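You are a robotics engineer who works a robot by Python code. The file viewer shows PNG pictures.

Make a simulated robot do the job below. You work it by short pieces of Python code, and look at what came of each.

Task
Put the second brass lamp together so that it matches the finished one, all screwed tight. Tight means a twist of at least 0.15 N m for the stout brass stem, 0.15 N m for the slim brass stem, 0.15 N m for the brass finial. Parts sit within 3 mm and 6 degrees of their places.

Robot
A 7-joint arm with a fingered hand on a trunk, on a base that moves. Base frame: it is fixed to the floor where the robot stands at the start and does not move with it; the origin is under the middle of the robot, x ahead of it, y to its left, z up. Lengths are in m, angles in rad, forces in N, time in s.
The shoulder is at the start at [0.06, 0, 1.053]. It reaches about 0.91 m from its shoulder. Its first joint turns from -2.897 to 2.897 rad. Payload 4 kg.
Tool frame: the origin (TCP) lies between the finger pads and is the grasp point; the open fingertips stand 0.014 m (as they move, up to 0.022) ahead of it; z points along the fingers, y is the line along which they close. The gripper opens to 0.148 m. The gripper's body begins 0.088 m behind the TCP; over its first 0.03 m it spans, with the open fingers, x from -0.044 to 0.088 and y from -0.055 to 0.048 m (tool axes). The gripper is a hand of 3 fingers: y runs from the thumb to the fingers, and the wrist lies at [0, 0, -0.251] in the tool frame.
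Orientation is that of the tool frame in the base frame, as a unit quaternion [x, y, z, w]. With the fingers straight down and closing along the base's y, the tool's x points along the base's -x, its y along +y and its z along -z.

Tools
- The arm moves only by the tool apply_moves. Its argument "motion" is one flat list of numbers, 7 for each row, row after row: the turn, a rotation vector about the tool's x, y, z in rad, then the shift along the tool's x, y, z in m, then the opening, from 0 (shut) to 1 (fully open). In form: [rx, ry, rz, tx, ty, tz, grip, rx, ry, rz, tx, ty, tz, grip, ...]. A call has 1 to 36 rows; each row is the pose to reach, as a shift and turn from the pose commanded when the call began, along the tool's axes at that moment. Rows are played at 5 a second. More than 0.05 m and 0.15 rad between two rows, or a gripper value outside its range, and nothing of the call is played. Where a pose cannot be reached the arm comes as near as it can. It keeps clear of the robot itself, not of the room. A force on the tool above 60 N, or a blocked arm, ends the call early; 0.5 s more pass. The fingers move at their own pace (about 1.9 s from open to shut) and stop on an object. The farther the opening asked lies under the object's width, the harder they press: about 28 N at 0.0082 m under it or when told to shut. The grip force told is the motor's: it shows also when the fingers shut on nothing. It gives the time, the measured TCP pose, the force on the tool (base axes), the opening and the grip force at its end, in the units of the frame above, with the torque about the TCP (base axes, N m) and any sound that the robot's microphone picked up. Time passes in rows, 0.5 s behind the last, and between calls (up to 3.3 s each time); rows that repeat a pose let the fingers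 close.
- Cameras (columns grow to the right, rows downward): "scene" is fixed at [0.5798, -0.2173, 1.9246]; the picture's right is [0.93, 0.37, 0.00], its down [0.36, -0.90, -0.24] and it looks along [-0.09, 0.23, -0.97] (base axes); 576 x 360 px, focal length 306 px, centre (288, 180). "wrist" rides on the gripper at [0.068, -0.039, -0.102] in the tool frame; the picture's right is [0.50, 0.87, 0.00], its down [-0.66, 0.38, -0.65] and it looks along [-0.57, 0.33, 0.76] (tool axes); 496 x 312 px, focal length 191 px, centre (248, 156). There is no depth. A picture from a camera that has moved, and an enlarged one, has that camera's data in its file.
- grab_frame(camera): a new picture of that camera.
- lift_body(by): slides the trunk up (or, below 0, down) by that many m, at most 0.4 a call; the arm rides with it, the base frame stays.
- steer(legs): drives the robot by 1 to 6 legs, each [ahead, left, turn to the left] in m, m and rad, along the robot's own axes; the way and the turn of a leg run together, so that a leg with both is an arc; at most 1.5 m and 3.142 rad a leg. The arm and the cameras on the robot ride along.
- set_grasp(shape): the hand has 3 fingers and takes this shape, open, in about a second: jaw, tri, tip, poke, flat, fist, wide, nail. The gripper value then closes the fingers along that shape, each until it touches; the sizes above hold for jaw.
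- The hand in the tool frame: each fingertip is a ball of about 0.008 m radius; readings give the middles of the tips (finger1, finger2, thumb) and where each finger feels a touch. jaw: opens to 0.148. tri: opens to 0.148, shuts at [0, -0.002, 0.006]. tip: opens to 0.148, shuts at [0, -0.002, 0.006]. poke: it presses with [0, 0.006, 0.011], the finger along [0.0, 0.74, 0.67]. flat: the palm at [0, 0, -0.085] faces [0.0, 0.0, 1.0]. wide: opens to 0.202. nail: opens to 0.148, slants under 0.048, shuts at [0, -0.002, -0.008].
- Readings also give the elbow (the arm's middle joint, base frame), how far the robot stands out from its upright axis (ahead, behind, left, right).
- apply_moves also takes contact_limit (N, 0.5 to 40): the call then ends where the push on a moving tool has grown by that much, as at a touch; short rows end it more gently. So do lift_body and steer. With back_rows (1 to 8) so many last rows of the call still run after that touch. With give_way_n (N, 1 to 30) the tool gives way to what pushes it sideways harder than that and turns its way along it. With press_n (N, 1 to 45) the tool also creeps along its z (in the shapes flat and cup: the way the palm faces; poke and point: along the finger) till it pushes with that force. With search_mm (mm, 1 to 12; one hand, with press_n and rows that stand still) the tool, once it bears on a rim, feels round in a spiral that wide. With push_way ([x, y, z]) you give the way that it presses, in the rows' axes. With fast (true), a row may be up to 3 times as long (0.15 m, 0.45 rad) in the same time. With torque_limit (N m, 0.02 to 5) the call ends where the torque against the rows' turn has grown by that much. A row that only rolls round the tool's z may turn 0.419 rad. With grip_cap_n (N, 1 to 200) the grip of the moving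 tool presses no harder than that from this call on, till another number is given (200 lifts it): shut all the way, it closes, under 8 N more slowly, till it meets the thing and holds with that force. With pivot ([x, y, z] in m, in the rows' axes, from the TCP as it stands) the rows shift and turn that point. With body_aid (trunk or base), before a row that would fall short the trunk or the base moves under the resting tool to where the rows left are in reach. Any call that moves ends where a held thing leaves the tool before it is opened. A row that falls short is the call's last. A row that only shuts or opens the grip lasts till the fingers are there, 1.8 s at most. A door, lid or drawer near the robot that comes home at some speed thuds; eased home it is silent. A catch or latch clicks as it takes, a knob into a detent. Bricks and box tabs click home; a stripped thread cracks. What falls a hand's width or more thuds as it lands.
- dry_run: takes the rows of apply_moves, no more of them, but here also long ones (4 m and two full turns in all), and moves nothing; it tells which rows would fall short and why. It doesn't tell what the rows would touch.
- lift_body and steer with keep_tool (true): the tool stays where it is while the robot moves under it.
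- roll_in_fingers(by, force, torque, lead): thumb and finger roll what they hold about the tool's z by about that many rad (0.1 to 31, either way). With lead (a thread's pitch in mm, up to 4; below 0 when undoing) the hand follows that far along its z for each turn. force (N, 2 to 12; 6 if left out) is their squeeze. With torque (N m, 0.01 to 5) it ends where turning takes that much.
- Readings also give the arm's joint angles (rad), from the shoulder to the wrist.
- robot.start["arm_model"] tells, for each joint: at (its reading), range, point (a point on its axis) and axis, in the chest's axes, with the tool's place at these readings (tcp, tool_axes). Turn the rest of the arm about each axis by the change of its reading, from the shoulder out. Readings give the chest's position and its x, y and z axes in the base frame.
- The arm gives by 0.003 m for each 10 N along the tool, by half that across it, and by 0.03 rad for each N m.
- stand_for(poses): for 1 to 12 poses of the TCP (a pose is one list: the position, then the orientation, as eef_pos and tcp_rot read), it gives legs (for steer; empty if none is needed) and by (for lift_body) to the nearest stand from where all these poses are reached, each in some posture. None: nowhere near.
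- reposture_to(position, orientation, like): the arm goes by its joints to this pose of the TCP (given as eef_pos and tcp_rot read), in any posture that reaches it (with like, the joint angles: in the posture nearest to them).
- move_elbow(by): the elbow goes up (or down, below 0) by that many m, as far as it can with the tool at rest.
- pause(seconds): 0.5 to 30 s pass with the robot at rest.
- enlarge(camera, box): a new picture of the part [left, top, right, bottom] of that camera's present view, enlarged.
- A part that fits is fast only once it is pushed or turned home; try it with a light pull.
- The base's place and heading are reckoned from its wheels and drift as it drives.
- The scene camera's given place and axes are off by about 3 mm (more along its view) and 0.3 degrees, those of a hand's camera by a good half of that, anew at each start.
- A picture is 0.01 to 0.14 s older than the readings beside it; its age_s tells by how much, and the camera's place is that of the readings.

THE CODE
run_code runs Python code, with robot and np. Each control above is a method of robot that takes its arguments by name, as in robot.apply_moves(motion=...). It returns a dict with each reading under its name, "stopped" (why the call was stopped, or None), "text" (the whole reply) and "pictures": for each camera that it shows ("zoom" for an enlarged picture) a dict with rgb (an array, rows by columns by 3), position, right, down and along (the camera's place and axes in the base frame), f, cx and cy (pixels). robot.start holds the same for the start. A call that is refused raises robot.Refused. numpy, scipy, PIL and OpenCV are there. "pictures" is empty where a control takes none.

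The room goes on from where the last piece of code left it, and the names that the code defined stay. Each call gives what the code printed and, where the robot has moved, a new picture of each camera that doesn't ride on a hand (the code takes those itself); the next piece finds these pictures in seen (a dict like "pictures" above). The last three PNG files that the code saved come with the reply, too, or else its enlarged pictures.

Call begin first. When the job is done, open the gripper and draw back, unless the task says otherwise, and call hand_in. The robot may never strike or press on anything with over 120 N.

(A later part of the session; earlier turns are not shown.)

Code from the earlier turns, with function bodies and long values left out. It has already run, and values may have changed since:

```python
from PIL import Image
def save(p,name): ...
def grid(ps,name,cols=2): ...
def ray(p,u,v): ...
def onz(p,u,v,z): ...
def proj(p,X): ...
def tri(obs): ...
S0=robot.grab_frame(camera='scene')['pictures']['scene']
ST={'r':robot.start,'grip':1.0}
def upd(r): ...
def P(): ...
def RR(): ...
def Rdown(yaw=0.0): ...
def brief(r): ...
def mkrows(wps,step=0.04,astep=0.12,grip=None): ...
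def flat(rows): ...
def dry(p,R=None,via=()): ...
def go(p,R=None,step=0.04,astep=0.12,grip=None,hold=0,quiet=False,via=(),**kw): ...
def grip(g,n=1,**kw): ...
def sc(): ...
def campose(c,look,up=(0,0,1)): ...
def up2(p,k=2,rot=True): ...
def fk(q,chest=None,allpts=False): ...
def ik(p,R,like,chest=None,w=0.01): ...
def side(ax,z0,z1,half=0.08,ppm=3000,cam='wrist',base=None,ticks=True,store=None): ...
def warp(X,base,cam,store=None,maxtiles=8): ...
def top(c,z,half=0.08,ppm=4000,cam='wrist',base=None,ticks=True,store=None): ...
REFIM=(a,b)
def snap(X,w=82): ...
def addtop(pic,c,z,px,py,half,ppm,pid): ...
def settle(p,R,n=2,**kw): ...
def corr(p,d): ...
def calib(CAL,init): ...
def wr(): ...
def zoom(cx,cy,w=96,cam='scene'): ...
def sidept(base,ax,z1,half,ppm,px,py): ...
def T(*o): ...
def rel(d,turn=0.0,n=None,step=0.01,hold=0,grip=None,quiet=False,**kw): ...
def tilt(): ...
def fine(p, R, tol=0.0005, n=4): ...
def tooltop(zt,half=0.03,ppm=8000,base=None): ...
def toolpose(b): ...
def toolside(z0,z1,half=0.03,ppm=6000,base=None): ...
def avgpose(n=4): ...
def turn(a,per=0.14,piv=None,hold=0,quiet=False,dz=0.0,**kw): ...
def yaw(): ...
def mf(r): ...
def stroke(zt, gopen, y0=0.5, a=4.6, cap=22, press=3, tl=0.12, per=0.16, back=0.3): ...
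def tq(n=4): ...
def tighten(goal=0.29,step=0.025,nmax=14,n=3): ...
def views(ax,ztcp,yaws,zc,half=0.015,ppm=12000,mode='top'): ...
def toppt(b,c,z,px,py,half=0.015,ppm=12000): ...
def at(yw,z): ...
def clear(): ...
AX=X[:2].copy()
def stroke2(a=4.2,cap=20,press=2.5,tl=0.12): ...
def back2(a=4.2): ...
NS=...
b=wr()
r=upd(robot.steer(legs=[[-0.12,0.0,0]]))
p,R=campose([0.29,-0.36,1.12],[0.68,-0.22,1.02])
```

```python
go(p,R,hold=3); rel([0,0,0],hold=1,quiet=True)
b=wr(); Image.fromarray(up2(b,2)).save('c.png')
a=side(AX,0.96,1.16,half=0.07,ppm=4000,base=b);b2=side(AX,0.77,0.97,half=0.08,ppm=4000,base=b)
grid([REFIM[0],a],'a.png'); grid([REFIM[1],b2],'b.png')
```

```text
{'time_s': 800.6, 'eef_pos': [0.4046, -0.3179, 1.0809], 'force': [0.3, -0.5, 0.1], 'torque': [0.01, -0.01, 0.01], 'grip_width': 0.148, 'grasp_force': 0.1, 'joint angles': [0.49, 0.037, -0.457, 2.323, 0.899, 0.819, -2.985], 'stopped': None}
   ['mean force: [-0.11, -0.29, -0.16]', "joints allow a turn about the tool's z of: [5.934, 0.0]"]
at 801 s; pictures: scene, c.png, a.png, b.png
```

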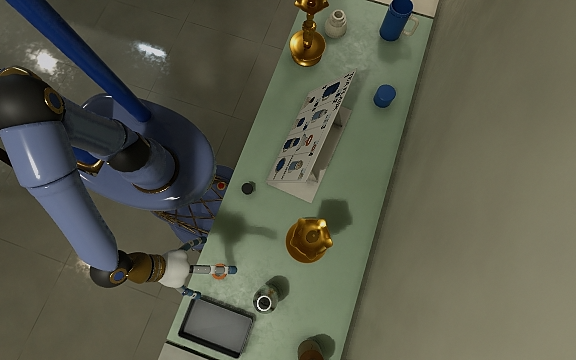

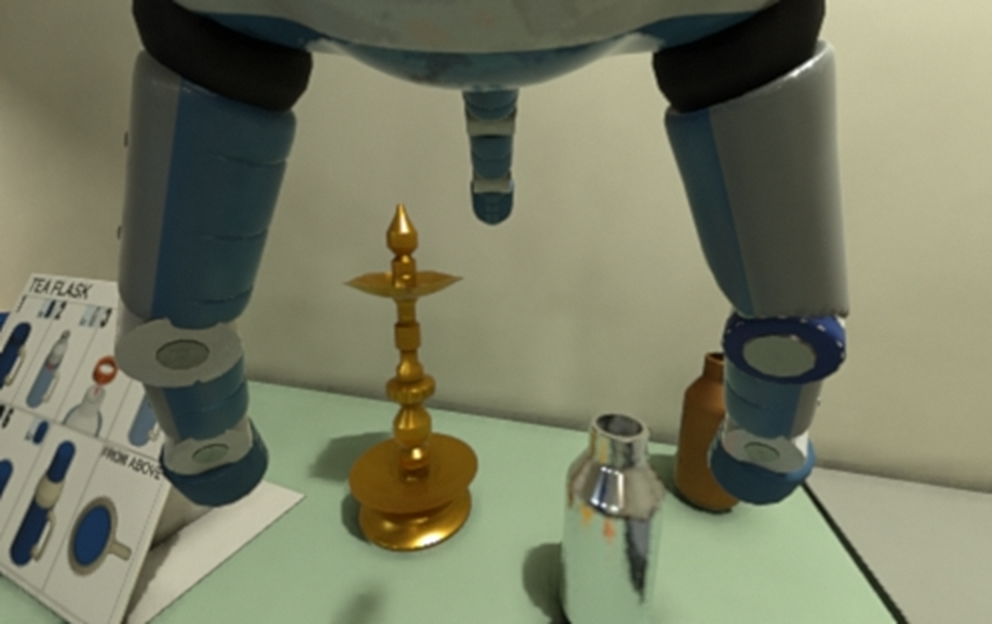

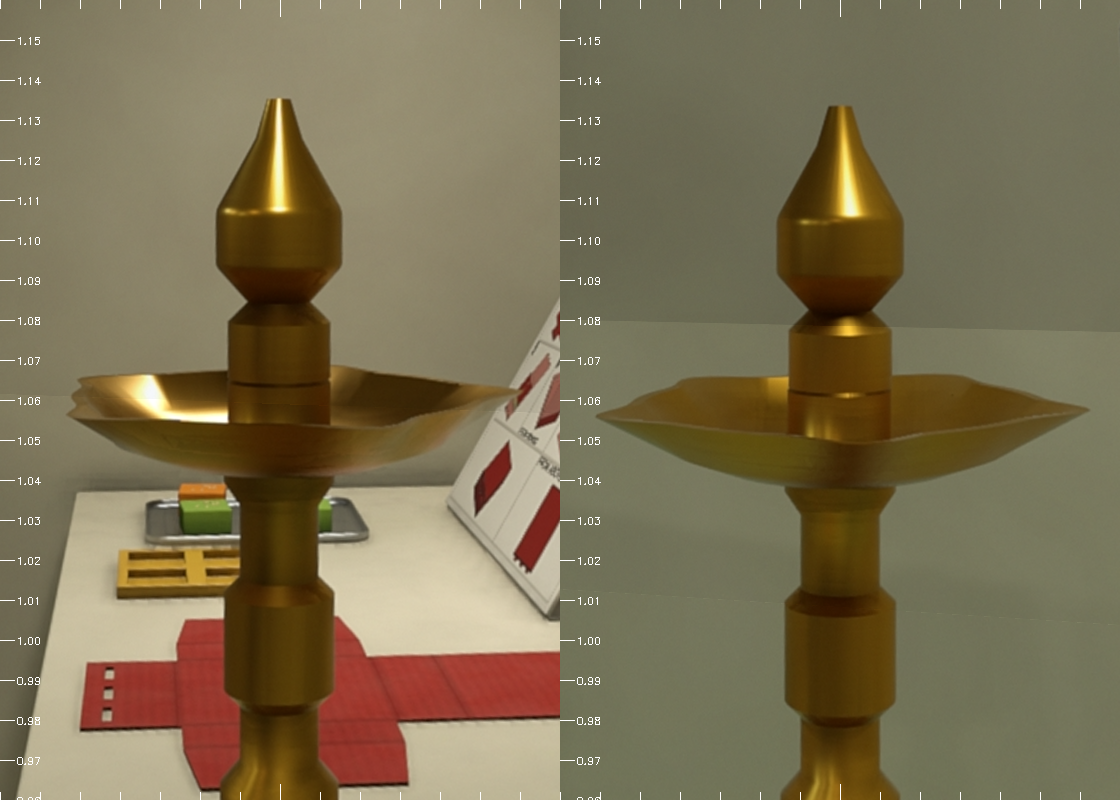

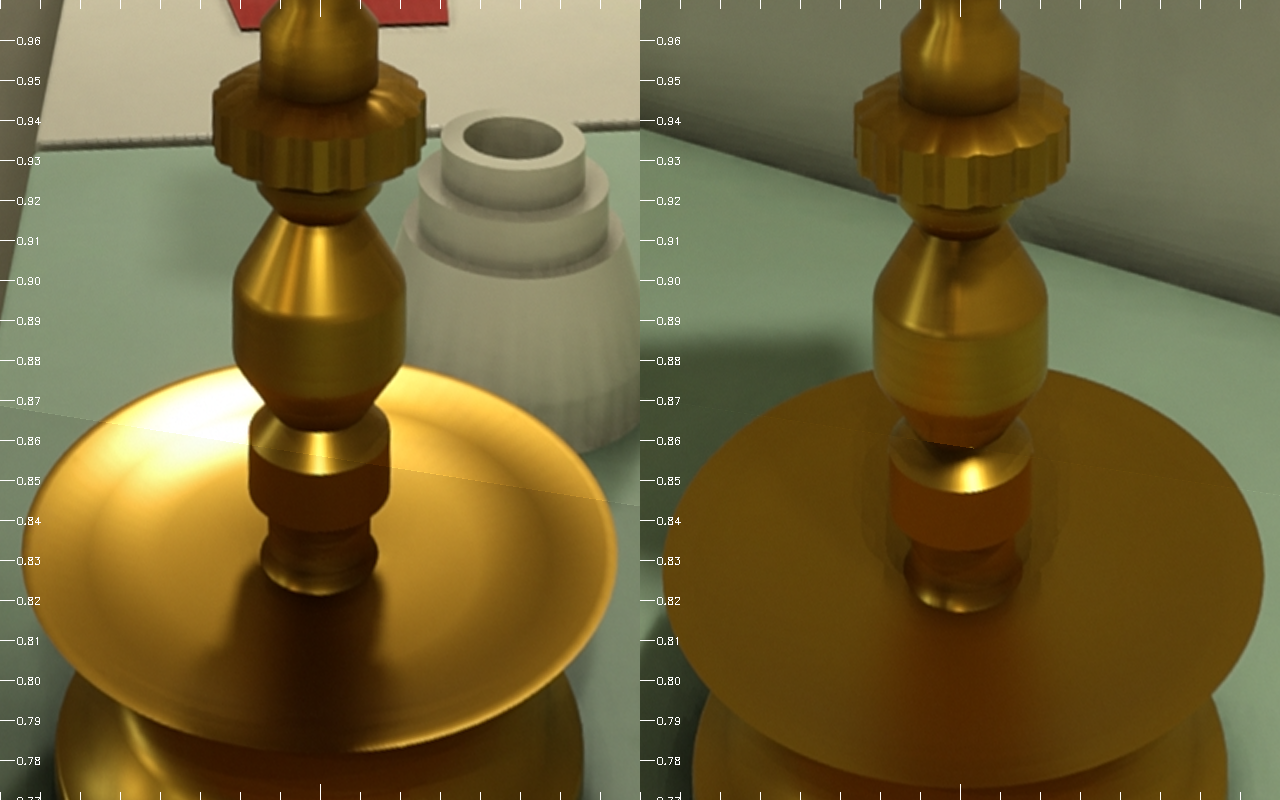

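```python
go([0.27,-0.38,1.2],Rdown(-0.6),hold=2)
upd(robot.pause(seconds=2)); s=sc()
A=np.array(Image.fromarray(S0['rgb'][:,150:450]).resize((600,720),Image.LANCZOS)); B=np.array(Image.fromarray(s['rgb'][:,150:450]).resize((600,720),Image.LANCZOS))
grid([A,B],'a.png')
```

```text
{'time_s': 803.0, 'eef_pos': [0.272, -0.3806, 1.2026], 'force': [-0.2, 0.3, -0.1], 'torque': [0.05, 0.02, 0.0], 'grip_width': 0.148, 'grasp_force': 0.0, 'joint angles': [0.564, -0.14, -0.354, 1.934, -0.049, 1.339, -1.869], 'stopped': None}
   ['mean force: [-0.68, 0.23, 0.06]', "joints allow a turn about the tool's z of: [4.887, -1.222]"]
at 805 s; pictures: scene, a.png
```

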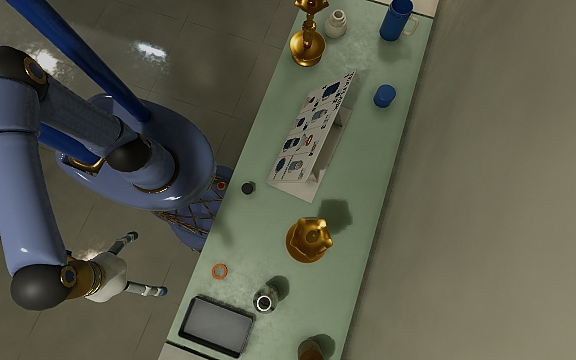

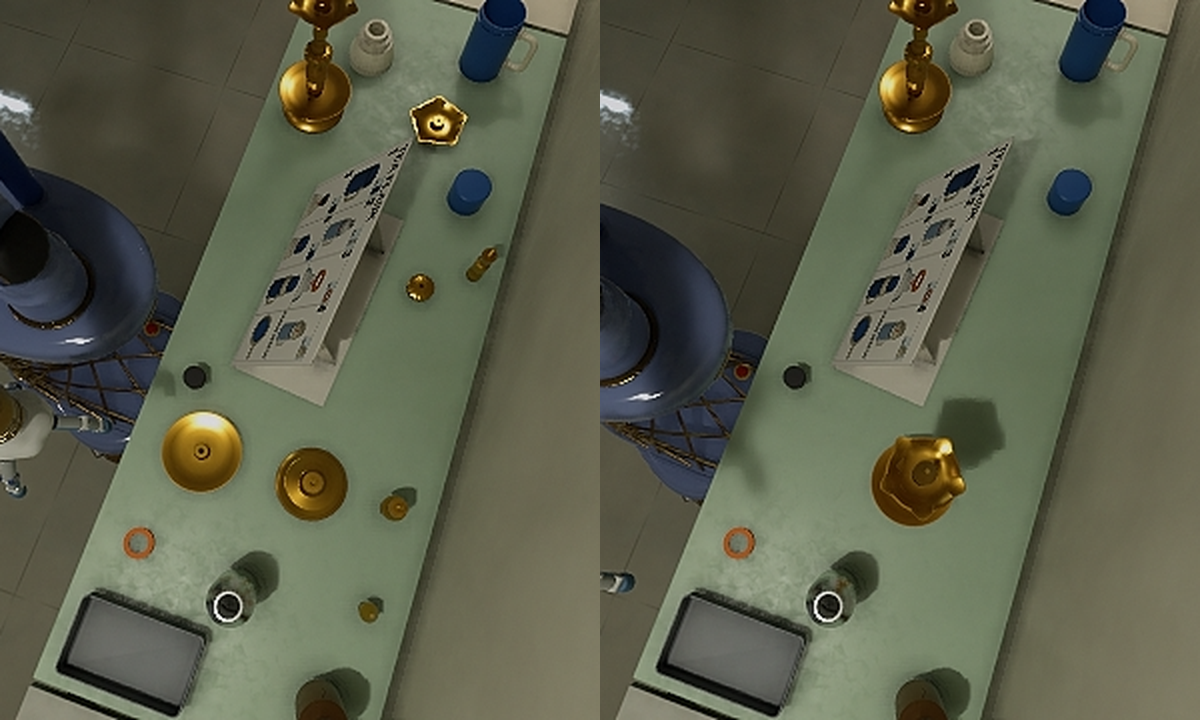

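Request:
hand_in()

```text
Handed in.
```

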